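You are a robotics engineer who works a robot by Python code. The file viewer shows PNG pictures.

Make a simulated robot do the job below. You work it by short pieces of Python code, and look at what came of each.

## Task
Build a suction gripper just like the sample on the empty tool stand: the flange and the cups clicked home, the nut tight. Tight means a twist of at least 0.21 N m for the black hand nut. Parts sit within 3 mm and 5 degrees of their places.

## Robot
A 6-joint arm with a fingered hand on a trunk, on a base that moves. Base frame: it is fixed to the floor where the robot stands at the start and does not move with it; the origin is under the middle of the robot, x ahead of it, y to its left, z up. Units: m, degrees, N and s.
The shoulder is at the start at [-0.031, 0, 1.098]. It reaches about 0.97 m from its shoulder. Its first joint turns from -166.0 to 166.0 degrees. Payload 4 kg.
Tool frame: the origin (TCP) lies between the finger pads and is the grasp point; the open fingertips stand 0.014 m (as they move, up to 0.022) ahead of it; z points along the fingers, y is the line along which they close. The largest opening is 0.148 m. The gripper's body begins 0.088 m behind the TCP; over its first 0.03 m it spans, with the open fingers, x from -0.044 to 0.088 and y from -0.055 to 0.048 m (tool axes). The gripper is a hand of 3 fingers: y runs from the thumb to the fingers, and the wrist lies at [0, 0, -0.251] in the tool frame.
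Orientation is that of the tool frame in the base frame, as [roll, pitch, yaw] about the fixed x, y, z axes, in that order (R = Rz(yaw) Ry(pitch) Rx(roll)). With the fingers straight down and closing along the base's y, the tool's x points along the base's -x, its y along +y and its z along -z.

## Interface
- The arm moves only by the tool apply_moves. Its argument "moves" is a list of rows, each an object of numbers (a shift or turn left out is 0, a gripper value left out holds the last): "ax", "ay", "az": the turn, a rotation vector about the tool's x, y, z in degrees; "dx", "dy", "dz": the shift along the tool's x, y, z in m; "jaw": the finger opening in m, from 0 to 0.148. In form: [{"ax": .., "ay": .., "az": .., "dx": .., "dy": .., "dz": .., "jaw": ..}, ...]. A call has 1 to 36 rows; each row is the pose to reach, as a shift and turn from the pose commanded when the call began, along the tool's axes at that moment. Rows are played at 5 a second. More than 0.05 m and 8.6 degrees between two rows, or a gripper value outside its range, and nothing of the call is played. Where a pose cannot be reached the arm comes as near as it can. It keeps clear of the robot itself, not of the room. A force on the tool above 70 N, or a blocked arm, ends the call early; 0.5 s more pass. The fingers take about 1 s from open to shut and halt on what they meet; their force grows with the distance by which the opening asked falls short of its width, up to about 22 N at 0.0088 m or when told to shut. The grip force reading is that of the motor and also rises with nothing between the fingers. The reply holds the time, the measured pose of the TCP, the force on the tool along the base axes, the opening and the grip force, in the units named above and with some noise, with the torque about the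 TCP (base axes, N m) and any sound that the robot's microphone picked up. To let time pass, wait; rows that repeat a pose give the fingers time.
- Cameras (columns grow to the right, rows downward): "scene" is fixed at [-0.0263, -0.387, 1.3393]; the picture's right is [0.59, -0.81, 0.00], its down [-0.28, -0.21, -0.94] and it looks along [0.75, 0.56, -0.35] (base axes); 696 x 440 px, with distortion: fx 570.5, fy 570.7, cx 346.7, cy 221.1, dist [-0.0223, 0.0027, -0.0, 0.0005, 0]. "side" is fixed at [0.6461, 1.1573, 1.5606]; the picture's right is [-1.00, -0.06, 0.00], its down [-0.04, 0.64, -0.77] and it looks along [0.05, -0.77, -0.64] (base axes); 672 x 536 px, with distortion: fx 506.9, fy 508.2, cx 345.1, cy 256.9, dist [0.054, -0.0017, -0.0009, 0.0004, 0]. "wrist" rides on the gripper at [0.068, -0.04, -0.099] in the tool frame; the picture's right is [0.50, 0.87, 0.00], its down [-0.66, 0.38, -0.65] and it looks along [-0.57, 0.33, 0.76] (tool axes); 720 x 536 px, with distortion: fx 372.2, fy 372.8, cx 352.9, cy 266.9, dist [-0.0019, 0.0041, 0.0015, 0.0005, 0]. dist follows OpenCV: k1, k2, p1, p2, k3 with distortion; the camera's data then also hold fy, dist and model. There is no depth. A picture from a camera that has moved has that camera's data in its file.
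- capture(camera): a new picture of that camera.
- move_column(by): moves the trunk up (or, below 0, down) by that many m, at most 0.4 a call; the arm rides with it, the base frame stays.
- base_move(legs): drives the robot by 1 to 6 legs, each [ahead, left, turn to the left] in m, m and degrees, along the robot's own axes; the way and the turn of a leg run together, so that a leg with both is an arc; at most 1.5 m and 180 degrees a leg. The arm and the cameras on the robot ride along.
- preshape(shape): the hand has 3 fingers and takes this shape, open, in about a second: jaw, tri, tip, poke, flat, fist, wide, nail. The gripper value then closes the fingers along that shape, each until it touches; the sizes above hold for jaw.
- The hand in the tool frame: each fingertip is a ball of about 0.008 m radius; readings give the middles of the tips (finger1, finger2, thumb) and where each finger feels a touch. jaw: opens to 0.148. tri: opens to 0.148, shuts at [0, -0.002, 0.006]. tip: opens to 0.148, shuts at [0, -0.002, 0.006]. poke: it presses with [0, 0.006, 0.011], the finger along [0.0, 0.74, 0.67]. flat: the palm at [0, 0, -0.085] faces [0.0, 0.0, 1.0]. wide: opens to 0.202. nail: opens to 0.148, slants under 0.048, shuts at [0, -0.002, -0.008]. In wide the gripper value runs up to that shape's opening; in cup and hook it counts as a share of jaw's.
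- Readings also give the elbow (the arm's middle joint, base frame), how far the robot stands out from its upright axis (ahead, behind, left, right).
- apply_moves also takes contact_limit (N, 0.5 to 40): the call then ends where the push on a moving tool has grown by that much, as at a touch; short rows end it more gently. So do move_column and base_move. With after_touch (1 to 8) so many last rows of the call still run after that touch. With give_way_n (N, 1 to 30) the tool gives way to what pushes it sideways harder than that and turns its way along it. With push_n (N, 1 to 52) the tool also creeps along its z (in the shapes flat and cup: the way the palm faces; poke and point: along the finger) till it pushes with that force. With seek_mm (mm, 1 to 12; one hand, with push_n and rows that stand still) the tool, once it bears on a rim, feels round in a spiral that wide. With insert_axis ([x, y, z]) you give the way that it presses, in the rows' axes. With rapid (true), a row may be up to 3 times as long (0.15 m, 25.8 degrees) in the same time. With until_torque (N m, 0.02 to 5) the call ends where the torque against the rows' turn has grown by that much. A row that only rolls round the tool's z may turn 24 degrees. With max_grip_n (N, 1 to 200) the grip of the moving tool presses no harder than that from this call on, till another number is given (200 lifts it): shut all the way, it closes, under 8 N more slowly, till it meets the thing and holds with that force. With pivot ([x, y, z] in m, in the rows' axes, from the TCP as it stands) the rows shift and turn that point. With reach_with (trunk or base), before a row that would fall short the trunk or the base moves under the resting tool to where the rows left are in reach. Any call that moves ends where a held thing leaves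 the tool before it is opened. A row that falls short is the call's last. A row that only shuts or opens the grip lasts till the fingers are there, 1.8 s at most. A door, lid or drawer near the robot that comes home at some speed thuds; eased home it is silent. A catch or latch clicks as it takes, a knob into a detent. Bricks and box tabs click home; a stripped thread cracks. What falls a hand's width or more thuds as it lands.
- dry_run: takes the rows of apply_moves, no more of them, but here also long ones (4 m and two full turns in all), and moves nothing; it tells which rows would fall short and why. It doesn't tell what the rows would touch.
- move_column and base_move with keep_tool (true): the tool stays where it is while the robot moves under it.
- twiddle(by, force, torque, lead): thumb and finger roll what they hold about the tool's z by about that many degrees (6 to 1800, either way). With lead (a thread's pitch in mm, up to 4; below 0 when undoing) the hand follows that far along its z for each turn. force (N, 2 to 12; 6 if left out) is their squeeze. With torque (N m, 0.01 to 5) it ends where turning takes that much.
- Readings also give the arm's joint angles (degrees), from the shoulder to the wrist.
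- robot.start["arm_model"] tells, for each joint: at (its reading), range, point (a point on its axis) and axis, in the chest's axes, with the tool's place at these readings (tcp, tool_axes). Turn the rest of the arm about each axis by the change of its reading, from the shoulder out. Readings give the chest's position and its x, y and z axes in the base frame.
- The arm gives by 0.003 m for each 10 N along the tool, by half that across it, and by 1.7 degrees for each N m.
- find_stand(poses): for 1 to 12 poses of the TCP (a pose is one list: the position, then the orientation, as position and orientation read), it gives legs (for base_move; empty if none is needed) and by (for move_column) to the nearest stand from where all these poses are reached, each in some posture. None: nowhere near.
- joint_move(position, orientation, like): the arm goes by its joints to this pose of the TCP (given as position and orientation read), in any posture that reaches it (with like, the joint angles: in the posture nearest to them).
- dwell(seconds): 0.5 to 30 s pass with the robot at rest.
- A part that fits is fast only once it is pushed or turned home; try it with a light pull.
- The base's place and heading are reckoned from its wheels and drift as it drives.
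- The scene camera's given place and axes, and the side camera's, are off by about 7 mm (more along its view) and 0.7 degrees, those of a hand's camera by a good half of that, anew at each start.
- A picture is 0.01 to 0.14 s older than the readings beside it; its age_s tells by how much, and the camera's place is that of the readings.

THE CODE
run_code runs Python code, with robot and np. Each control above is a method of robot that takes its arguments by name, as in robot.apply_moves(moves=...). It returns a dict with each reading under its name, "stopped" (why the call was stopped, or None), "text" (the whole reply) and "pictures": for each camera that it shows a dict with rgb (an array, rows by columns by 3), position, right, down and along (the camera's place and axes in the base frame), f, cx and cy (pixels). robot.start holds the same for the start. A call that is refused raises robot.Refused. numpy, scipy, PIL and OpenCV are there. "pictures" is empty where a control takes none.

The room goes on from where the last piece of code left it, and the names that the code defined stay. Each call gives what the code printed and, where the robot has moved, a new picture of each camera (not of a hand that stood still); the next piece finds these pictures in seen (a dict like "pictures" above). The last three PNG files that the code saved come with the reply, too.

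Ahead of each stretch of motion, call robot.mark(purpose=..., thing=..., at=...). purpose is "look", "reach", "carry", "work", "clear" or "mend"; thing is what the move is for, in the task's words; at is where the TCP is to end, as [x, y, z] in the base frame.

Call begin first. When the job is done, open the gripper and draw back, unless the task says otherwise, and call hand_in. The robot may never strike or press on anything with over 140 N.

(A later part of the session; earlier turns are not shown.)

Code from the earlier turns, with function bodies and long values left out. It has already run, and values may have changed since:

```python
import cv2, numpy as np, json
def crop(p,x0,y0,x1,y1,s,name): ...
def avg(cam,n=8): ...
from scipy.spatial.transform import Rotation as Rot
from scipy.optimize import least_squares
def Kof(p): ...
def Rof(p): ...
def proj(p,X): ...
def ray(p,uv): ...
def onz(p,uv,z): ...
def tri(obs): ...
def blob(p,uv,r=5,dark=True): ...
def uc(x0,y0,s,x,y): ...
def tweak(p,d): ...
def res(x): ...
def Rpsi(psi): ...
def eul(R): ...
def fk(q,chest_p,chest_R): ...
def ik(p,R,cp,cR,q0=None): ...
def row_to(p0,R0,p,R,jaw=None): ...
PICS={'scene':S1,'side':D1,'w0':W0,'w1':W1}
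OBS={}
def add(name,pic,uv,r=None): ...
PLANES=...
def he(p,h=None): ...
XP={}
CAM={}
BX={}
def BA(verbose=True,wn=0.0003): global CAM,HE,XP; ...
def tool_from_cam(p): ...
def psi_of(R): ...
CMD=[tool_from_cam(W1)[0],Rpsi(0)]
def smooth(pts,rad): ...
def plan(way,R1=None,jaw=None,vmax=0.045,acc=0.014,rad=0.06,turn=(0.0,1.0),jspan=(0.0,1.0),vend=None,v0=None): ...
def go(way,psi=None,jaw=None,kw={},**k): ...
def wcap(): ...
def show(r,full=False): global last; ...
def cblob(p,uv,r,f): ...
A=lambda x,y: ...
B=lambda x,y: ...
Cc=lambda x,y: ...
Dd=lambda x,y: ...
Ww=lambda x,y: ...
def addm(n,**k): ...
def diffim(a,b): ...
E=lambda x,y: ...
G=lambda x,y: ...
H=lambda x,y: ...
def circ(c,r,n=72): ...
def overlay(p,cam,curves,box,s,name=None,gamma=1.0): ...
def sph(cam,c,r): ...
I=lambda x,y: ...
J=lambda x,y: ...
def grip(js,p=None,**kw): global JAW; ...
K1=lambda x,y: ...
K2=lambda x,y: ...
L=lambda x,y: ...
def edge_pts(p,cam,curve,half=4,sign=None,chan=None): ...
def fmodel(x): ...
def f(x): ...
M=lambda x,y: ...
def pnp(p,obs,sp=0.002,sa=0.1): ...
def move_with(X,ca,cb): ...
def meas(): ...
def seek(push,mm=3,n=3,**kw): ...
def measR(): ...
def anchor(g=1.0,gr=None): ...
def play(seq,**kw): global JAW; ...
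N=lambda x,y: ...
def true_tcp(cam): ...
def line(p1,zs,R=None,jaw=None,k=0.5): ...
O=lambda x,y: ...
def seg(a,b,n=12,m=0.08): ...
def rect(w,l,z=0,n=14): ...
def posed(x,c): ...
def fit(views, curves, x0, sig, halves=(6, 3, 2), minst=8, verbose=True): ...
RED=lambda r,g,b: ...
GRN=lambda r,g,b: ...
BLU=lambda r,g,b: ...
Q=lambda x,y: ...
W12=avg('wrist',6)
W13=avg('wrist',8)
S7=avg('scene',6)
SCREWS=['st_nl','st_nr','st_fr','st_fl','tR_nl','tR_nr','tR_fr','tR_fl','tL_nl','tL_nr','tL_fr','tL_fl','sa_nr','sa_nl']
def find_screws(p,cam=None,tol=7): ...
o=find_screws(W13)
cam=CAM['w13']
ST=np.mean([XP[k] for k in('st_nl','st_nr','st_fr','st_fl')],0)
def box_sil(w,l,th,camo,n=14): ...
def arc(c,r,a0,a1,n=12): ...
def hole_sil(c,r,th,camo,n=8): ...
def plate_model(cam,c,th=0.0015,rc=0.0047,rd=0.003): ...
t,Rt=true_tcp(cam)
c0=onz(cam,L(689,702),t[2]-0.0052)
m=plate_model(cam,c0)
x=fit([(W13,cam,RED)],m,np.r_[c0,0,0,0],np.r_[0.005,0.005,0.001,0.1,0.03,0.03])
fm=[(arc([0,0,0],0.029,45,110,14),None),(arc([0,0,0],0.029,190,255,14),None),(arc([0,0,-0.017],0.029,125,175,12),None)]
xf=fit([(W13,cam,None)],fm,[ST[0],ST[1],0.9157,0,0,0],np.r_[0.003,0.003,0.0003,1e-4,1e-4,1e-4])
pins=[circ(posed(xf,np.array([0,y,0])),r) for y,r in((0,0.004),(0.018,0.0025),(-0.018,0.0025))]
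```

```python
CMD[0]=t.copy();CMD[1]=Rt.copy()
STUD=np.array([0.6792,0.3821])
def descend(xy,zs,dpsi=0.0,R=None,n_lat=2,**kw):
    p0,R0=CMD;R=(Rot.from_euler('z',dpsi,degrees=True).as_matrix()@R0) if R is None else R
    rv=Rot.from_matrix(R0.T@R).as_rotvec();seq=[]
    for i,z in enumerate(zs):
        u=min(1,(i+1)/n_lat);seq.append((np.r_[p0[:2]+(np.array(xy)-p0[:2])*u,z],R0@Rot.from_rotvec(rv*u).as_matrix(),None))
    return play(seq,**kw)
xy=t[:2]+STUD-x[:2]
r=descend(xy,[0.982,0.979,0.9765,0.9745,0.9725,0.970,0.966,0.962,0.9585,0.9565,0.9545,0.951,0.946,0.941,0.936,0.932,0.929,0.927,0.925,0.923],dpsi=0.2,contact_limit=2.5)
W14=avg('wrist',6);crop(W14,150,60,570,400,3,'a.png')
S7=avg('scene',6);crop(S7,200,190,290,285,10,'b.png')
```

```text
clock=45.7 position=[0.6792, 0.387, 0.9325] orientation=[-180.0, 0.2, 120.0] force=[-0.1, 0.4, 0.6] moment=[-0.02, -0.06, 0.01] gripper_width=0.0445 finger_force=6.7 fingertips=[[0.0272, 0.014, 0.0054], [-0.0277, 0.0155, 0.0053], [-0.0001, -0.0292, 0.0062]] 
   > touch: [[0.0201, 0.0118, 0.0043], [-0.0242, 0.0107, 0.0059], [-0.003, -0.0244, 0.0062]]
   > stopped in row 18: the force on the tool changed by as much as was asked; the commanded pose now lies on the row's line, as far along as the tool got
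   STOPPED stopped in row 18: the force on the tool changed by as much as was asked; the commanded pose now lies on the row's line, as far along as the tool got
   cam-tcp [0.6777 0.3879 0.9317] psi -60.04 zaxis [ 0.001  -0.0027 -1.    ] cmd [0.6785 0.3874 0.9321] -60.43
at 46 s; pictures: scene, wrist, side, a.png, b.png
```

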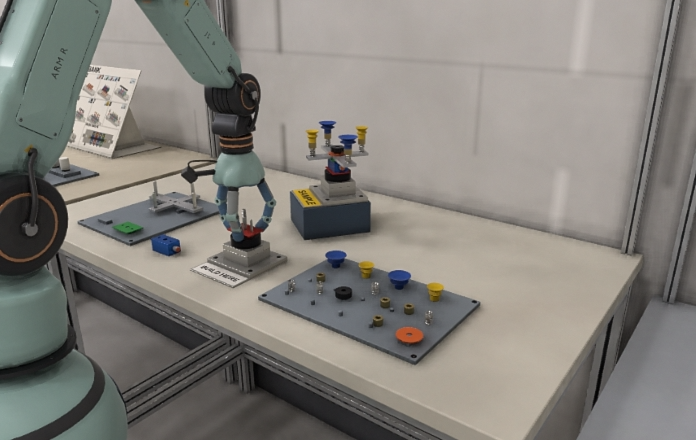

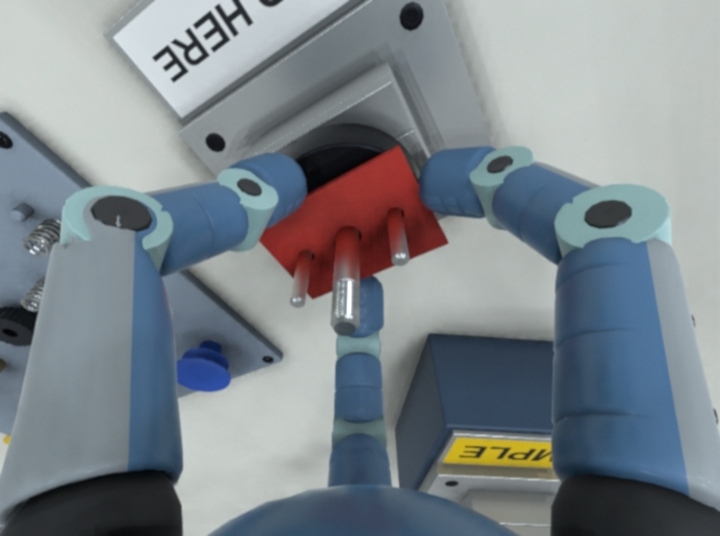

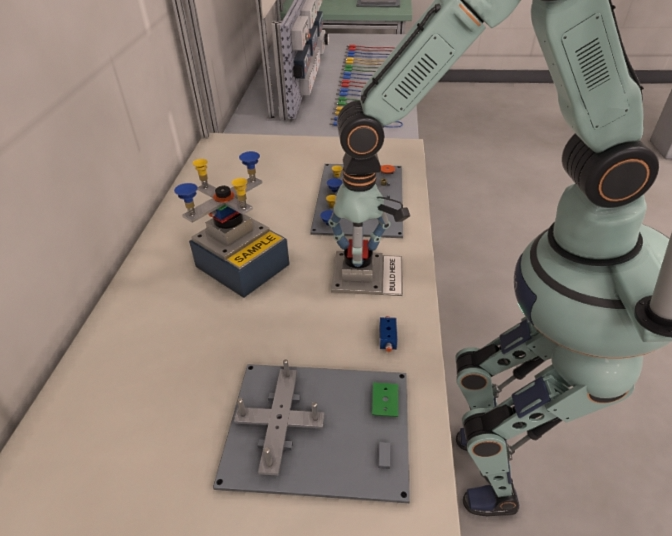

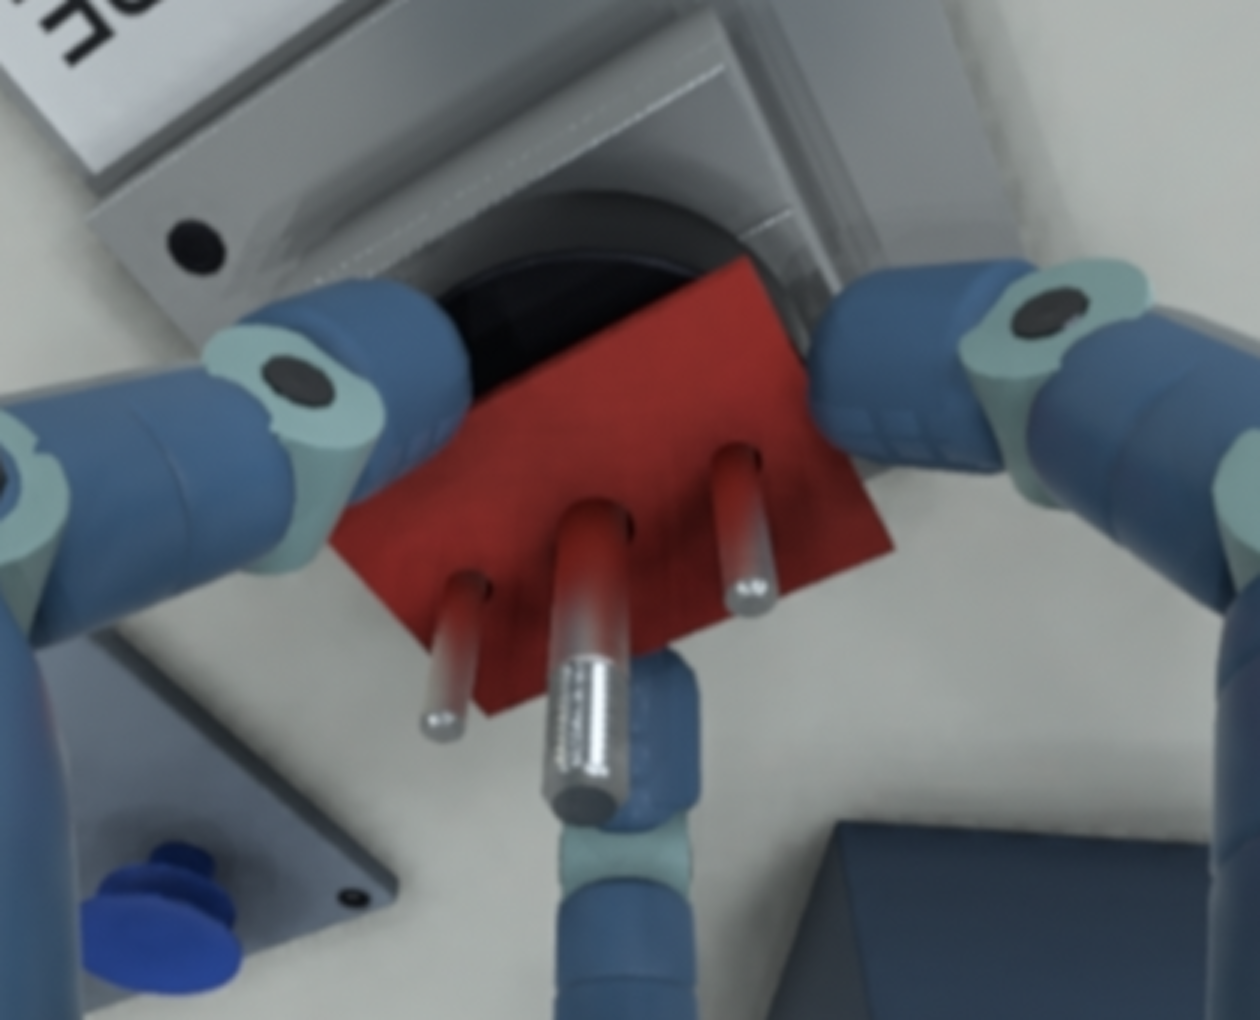

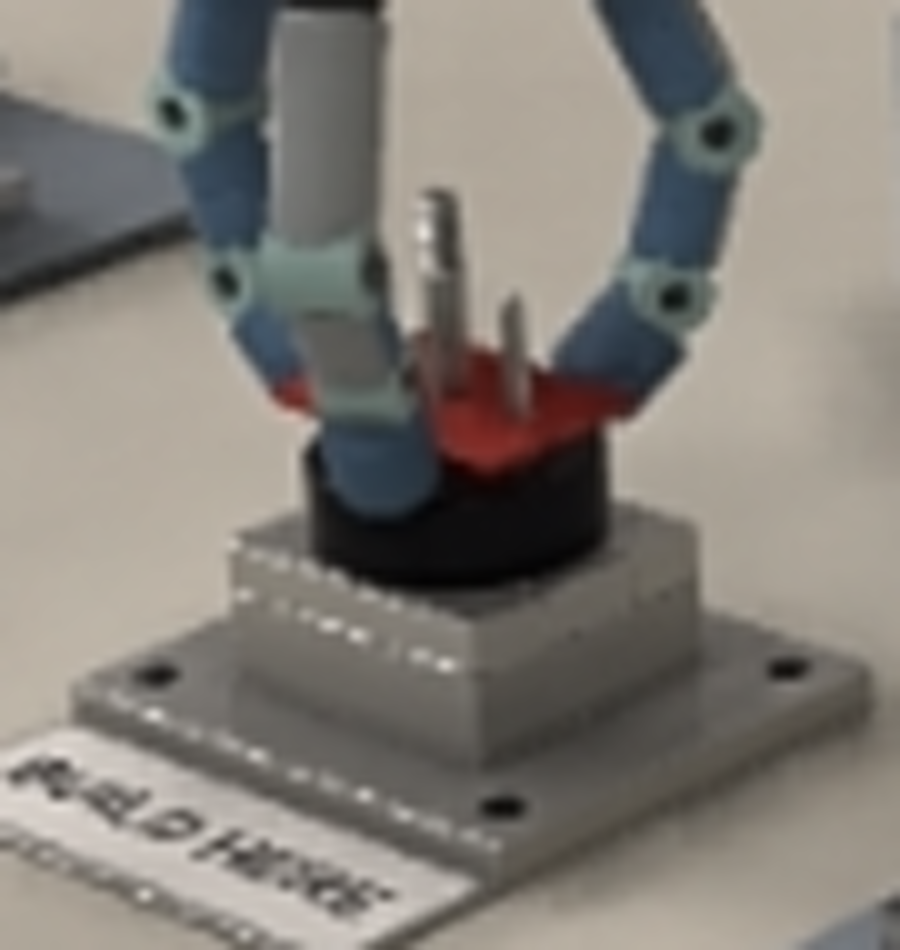

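```python
PICS['w14']=W14;U=lambda x,y:uc(150,60,3,x,y)
for k,c in find_screws(W14): add(k,'w14',c)
addm('stud',w14=U(584,803),scene=uc(210,195,11,372,158));addm('blk_nl',w14=U(724,66))
robot.mark(purpose='clear',thing='red plate',at=[0.679,0.39,1.0])
r=grip([0.066])
W15=avg('wrist',6);crop(W15,150,60,570,400,3,'a.png')
robot.mark(purpose='reach',thing='blue block',at=[0.6236,0.5533,0.8845])
r=go([[0.6785,0.3874,1.02],[0.6236,0.5533,1.0],[0.6236,0.5533,0.925]],psi=-88.1,rad=0.04,turn=(0.2,0.85))
W16=avg('wrist',8);PICS['w16']=W16;crop(W16,120,0,600,480,2.5,'b.png')
```

```text
clock=46.9 position=[0.6794, 0.387, 0.9323] orientation=[-179.9, 0.2, 120.0] force=[0.6, -0.2, -0.7] moment=[-0.01, -0.01, 0.01] gripper_width=0.0673 finger_force=0.0 fingertips=[[0.0355, 0.0205, 0.0061], [-0.0366, 0.0209, 0.0065], [-0.0001, -0.0407, 0.0071]] 
   > mean force: [-0.31, -0.23, 0.33]
   cam-tcp [0.6779 0.3879 0.9315] psi -60.03 zaxis [ 0.0003 -0.0023 -1.    ] cmd [0.6785 0.3874 0.9321] -60.43
clock=49.3 position=[0.6216, 0.5508, 0.9247] orientation=[-179.8, 0.0, 92.0] force=[-0.2, -0.7, -0.6] moment=[0.02, 0.02, -0.02] gripper_width=0.0666 finger_force=0.1 fingertips=[[0.0355, 0.0205, 0.0061], [-0.0366, 0.0209, 0.0065], [-0.0001, -0.0407, 0.0071]] 
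   cam-tcp [0.6224 0.5518 0.925 ] psi -88.02 zaxis [-0.0034  0.0004 -1.    ] cmd [0.6236 0.5533 0.925 ] -88.1
at 49 s; pictures: scene, wrist, side, a.png, b.png
```

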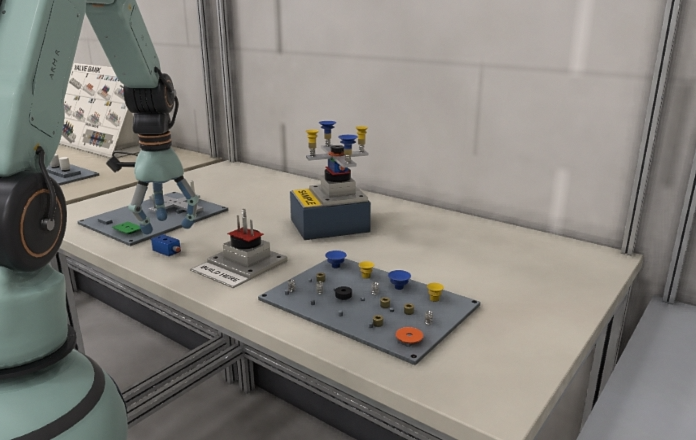

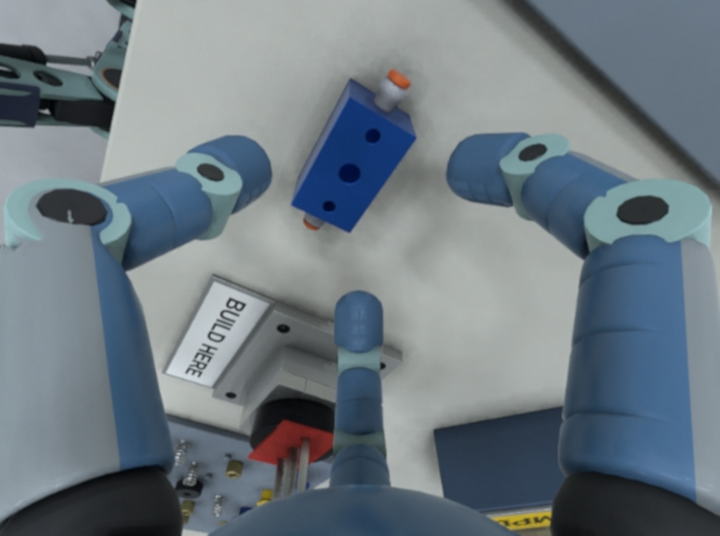

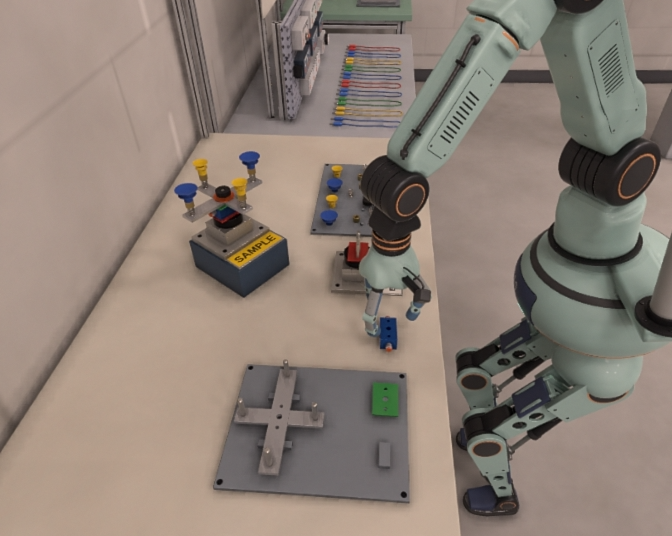

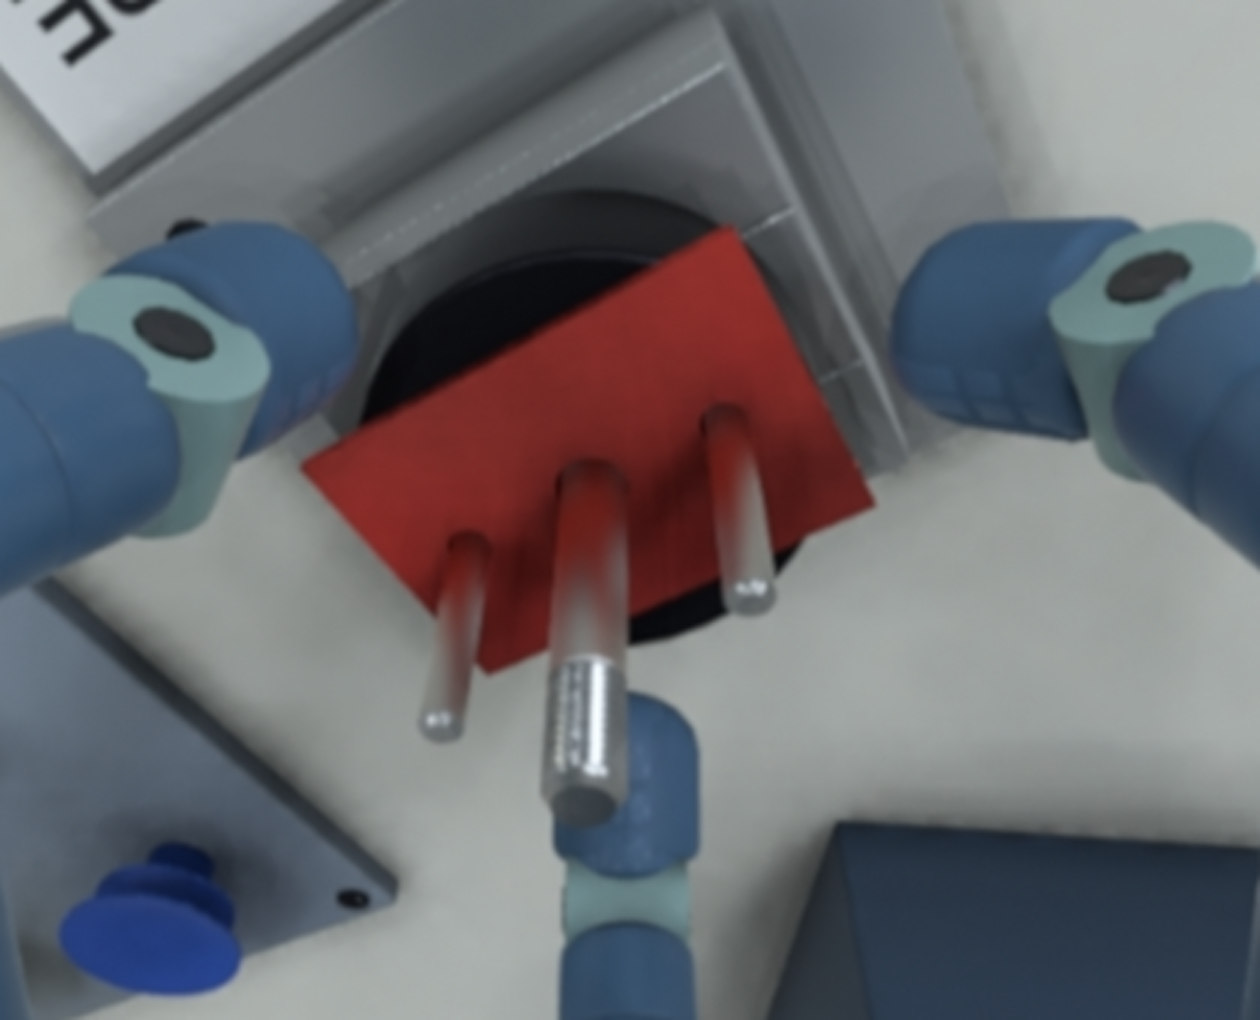

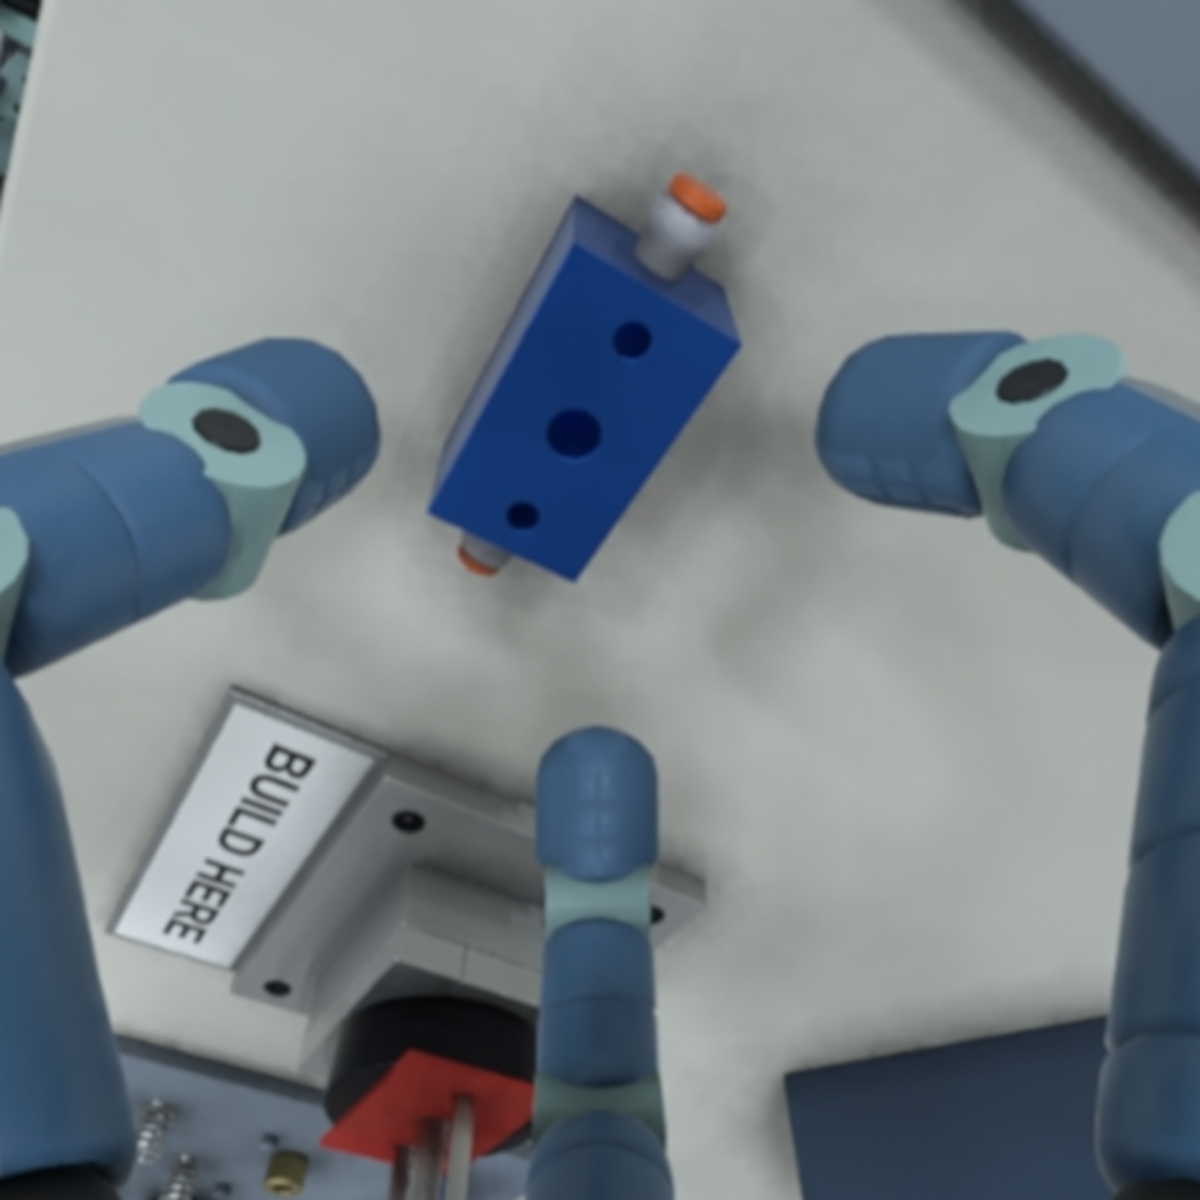

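```python
V=lambda x,y:uc(120,0,2.5,x,y)
for k,c in find_screws(W16): add(k,'w16',c);print(k)
addm('blue',w16=V(573,433));addm('bl_h2',w16=V(632,339));addm('bl_h1',w16=V(522,515))
BA(False,wn=0.0007);cam=CAM['w16'];t,Rt=true_tcp(cam);print(t,XP['blue'],XP['bl_h1'],XP['bl_h2'],XP['stud'])
cs=np.array([onz(cam,V(*c),XP['blue'][2]) for c in[(577,243),(741,345),(576,582),(429,512)]]);print(cs-XP['blue'])
d=XP['bl_h2']-XP['bl_h1'];a=np.degrees(np.arctan2(d[1],d[0]));print(a)
CMD[0]=t.copy()
c=XP['blue'];xy=c[:2]+0.0068*np.array([np.sin(np.radians(a)),-np.cos(np.radians(a))])
r=go([[xy[0],xy[1],0.91],[xy[0],xy[1],0.8845]],psi=a-180,vmax=0.015,acc=0.008,rad=0.005)
r=grip([0.05,0.0],max_grip_n=8)
W17=avg('wrist',6);crop(W17,150,60,570,400,3,'a.png')
```

```text
st_nl
st_nr
cost 57.9 HE mm [-2.3233  4.416   1.6499] deg [-0.1328 -0.2733 -0.0121] sd [0.6478 2.4379 2.7328] [0.0537 0.0667 0.057 ]
f_stud [ 0.707  -0.1025  0.9388] [0.8 0.8 3.6] {'scene': array([ 0.2, -1.1])}
seam_nl [0.6675 0.4159 0.8987] [0.6 0.6 3.6] {'w1': array([ 0.5, -0.8])}
blk_nr [0.649  0.3489 0.8987] [0.6 0.6 3.6] {'scene': array([ 0.1, -1.1])}
[0.6225 0.5524 0.9247] [0.6165 0.5527 0.8853] [0.6171 0.5347 0.8853] [0.616  0.5708 0.8853] [0.6787 0.382  0.9686]
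[[-0.015   0.0255  0.    ]
 [ 0.0141  0.0261  0.    ]
 [ 0.016  -0.0252  0.    ]
 [-0.0135 -0.0261  0.    ]]
91.80661144121629
clock=50.5 position=[0.6243, 0.5536, 0.8857] orientation=[-179.8, -0.1, 92.0] force=[0.1, 0.8, -0.4] moment=[0.0, 0.03, 0.0] gripper_width=0.0666 finger_force=0.1 fingertips=[[0.0355, 0.0205, 0.0061], [-0.0366, 0.0209, 0.0065], [-0.0001, -0.0407, 0.0071]] 
   cam-tcp [0.6226 0.5536 0.8841] psi -87.97 zaxis [-0.0036  0.0033 -1.    ] cmd [0.6233 0.5529 0.8845] -88.19
clock=52.6 position=[0.6242, 0.5536, 0.8856] orientation=[-179.9, -0.1, 92.0] force=[0.2, 0.1, -0.2] moment=[0.0, 0.02, -0.02] gripper_width=0.0382 finger_force=7.4 fingertips=[[0.0192, 0.0129, 0.0036], [-0.0196, 0.0136, 0.0038], [0.0, -0.0281, 0.0064]] 
   > mean force: [0.26, -0.04, 0.14]
   > touch: [[0.0185, 0.0074, 0.0038], [-0.0193, 0.008, 0.0036], [-0.0003, -0.0221, 0.0061]]
   cam-tcp [0.6225 0.5536 0.884 ] psi -87.96 zaxis [-0.0032  0.0034 -1.    ] cmd [0.6233 0.5529 0.8845] -88.19
at 53 s; pictures: scene, wrist, side, a.png
```

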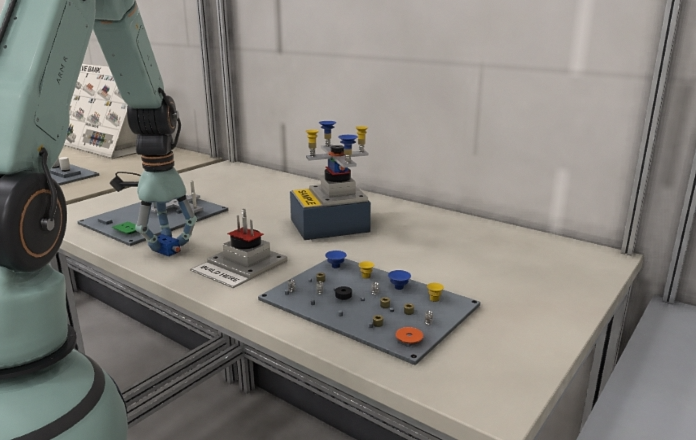

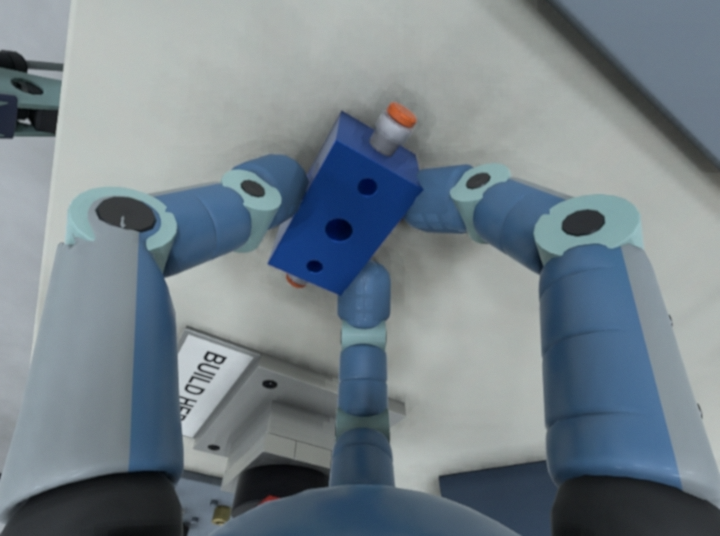

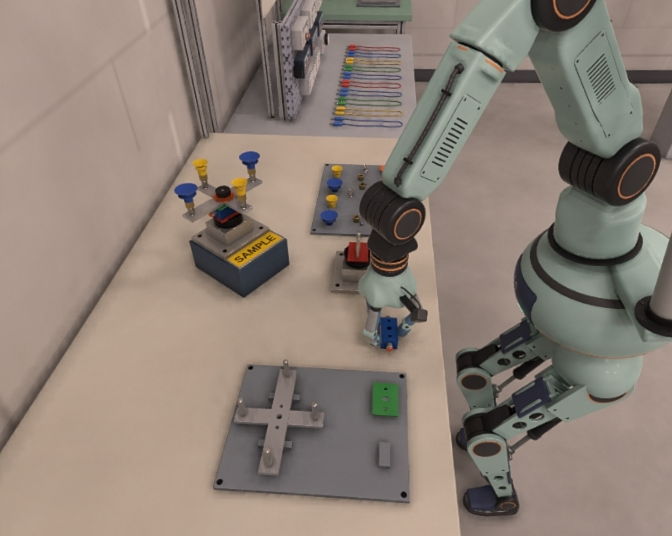

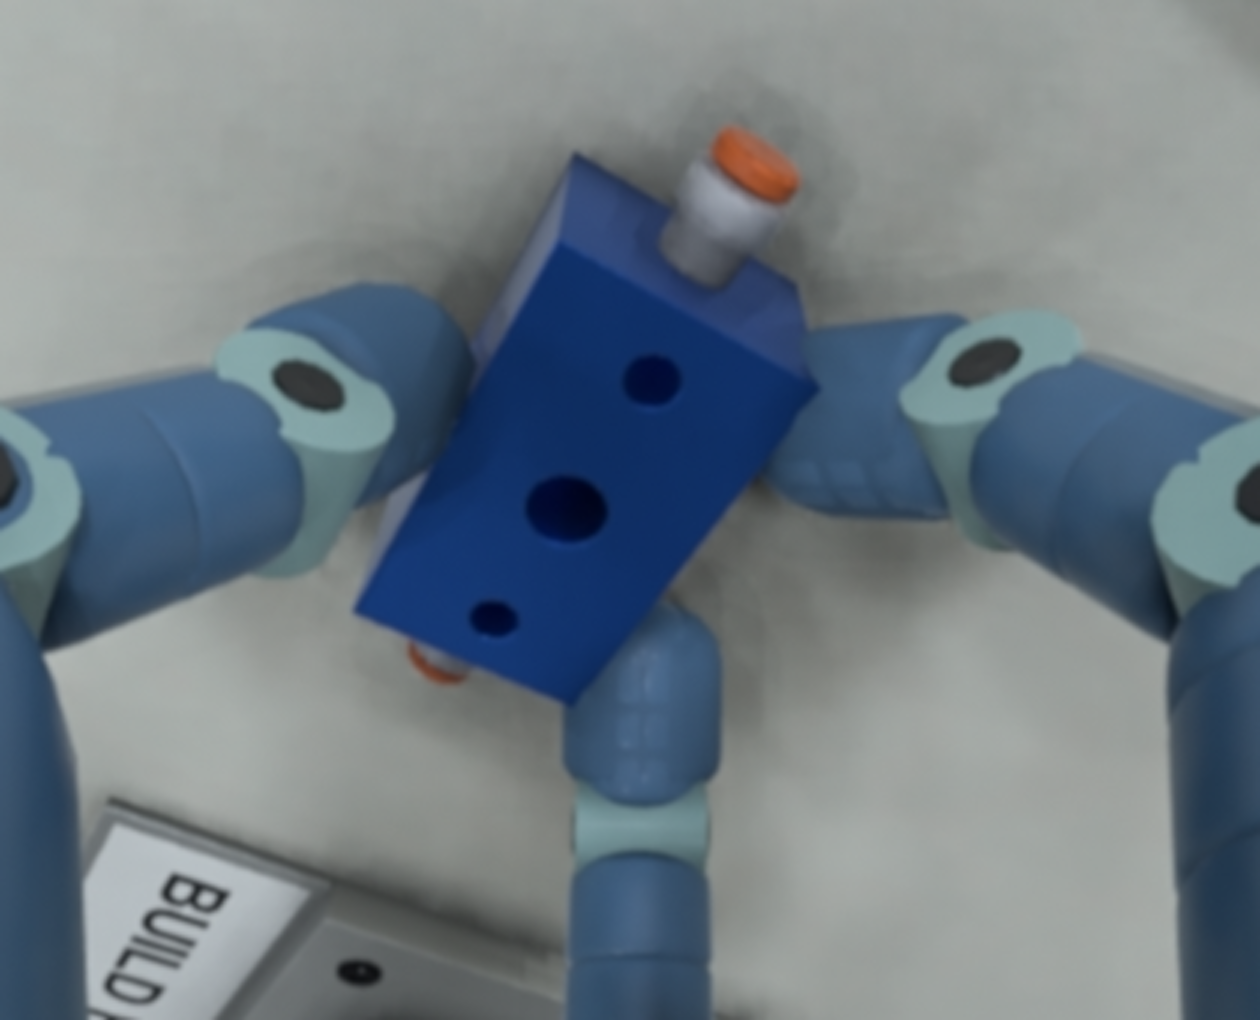

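```python
robot.mark(purpose='carry',thing='blue block',at=[STUD[0]+0.007,STUD[1],0.939])
p=CMD[0]
r=go([[p[0],p[1],1.0],[STUD[0]+0.007,STUD[1]+0.02,1.035],[STUD[0]+0.007,STUD[1],0.998]],psi=-90.5,rad=0.045)
W18=avg('wrist',8);PICS['w18']=W18;crop(W18,200,0,520,320,4,'a.png')
S8=avg('scene',8);D8=avg('side',8);crop(S8,205,165,285,265,10,'b.png');crop(D8,330,195,395,275,12,'c.png')
```

```text
clock=55.1 position=[0.686, 0.3823, 0.999] orientation=[179.8, -0.4, 89.8] force=[0.8, -0.4, -1.7] moment=[0.0, 0.01, -0.05] gripper_width=0.0374 finger_force=8.0 fingertips=[[0.0187, 0.0126, 0.0039], [-0.0181, 0.0133, 0.0043], [0.0, -0.0281, 0.0064]] 
   > touch: [[0.0187, 0.0071, 0.0044], [-0.0176, 0.0077, 0.0038], [-0.0005, -0.0225, 0.0061]]
   cam-tcp [0.6863 0.3834 0.9976] psi -90.3 zaxis [ 0.0015  0.0041 -1.    ] cmd [0.6862 0.3821 0.998 ] -90.5
at 55 s; pictures: scene, wrist, side, a.png, b.png, c.png
```

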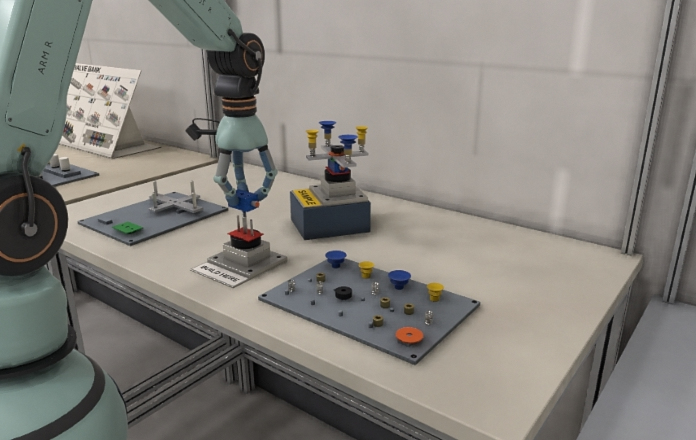

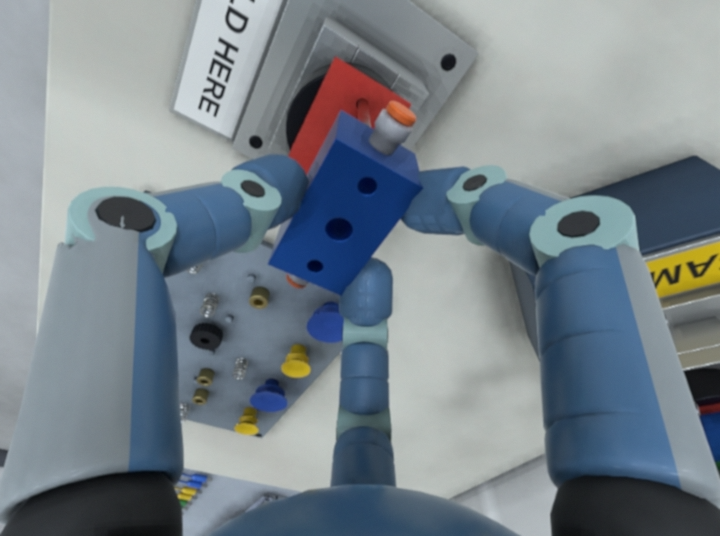

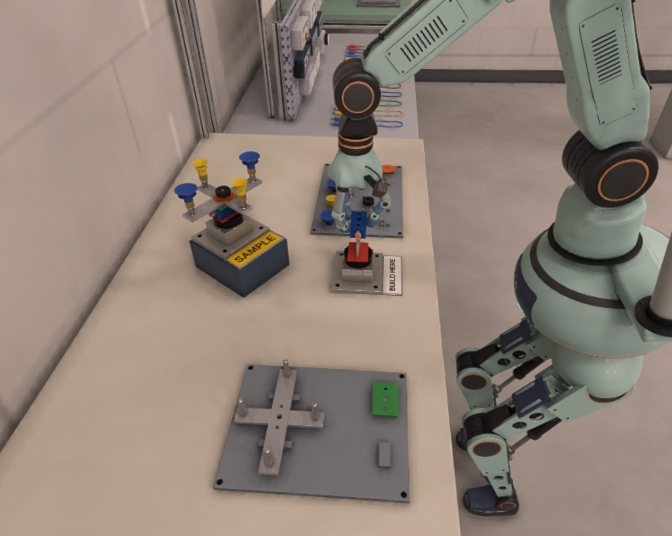

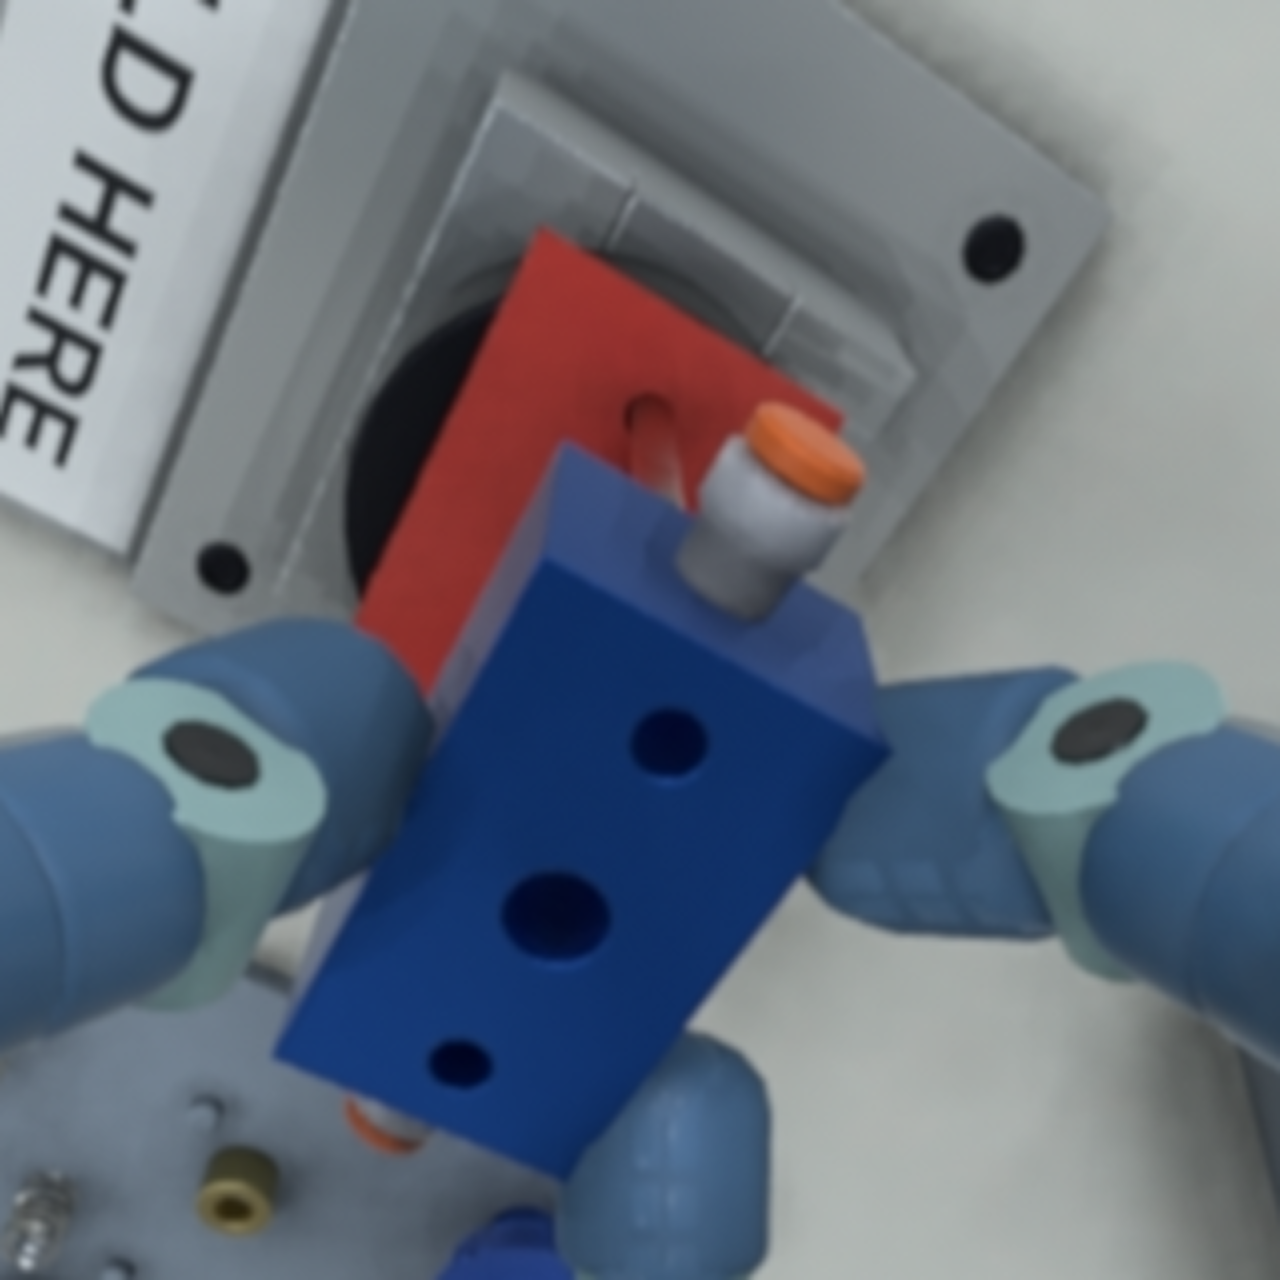

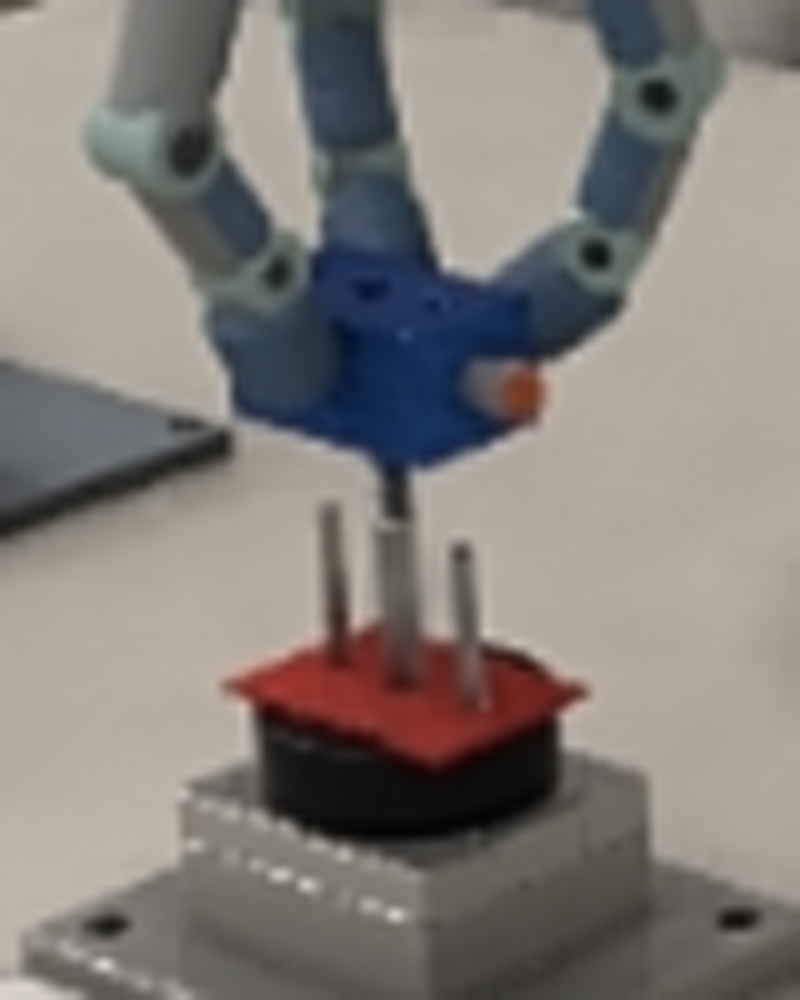

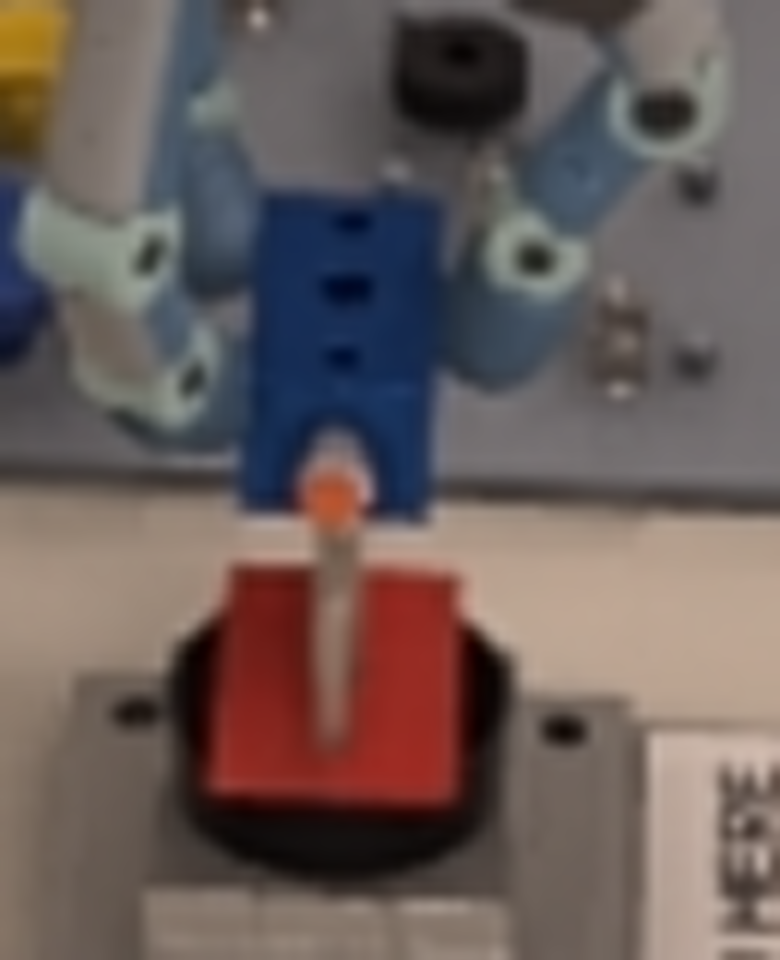

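```python
Y=lambda x,y:uc(200,0,4,x,y)
for k,c in find_screws(W18): add(k,'w18',c);print(k)
addm('blk_nl',w18=Y(501,106));addm('b1',w18=Y(234,1209));addm('nut',w18=(204.5,339.5));addm('cY1',w18=(295.5,369))
del OBS['nut']['w18'],OBS['cY1']['w18']
BA(False,wn=0.0007);cam=CAM['w18'];t,Rt=true_tcp(cam);print('tcp',t,psi_of(Rt),Rt[:,2])
def bm(w,l,h): return np.array([[-w/2,l/2,0],[w/2,l/2,0],[w/2,-l/2,0],[-w/2,-l/2,0],[0,0,0],[0,0.018,0],[0,-0.018,0],[-w/2,l/2,-h],[w/2,l/2,-h]])
u16=np.array([V(*c) for c in[(577,243),(741,345),(576,582),(429,512),(573,433),(632,339),(522,515),(577,196),(722,287)]])
s=least_squares(lambda x:(proj(CAM['w16'],posed(np.r_[x[:4],0,0],bm(*x[4:])))-u16).ravel(),np.r_[XP['blue'],0.03,0.03,0.052,0.023],x_scale=0.001);print(s.x,np.round(s.fun,1));BD=s.x[4:]
u18=np.array([Y(*c) for c in[(548,560),(892,750),(567,1180),(272,1056),(556,916),(669,743),(460,1064),(566,440),(861,614)]])
s=least_squares(lambda x:(proj(cam,posed(x,bm(*BD)))-u18).ravel(),np.r_[0.679,0.382,0.999,0,0,0],x_scale=0.001);x=s.x;print(x[:3],np.degrees(x[3:]),np.round(s.fun,1))
print('bottom',posed(x,np.array([0,0,-BD[2]])))
def boxc(w,l,h):
    c=np.array([[w/2,-l/2,0],[w/2,l/2,0],[-w/2,l/2,0],[-w/2,-l/2,0],[w/2,-l/2,0]]);return [c,c-[0,0,h]]+[np.array([a,a-[0,0,h]]) for a in c[:4]]
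cv=[posed(x,c) for c in boxc(*BD)]+[circ([*STUD,z],0.004) for z in(0.917,0.9686)]
overlay(S8,CAM['scene'],cv,(215,180,275,250),14,'a.png');overlay(D8,CAM['side'],cv,(340,205,380,265),16,'b.png')
```

```text
st_nr
st_fl
cost 60.9 HE mm [-2.3467  4.363   1.6466] deg [-0.1332 -0.2694 -0.0088] sd [0.6413 2.4293 2.7302] [0.0535 0.0663 0.0569]
f_stud [ 0.7069 -0.1025  0.9387] [0.8 0.8 3.6] {'scene': array([ 0.2, -1.1])}
seam_nl [0.6675 0.4159 0.8986] [0.6 0.6 3.6] {'w1': array([ 0.5, -0.8])}
blk_nr [0.6489 0.3488 0.8985] [0.6 0.6 3.6] {'scene': array([ 0.1, -1. ])}
tcp [0.6864 0.3836 0.9979] -90.28952260082141 [ 0.0018  0.0041 -1.    ]
[0.6166 0.5529 0.8856 0.0308 0.0291 0.0513 0.0253] [-0.7  0.1 -0.2 -0.3 -0.8 -0.4 -0.1 -0.1  0.6  0.2  0.5  0.2  0.5  0.2  0.1 -0.2  0.3  0.1]
[0.6776 0.3836 0.9995] [ 0.1463 -0.01   -1.9936] [-0.6 -0.6  0.2  0.6 -0.5 -0.1  0.5 -0.   0.2  0.2  0.5 -0.   0.1 -0.  -0.   0.1 -0.4 -0.1]
bottom [0.6785 0.3836 0.9742]
at 55 s; pictures: a.png, b.png
```

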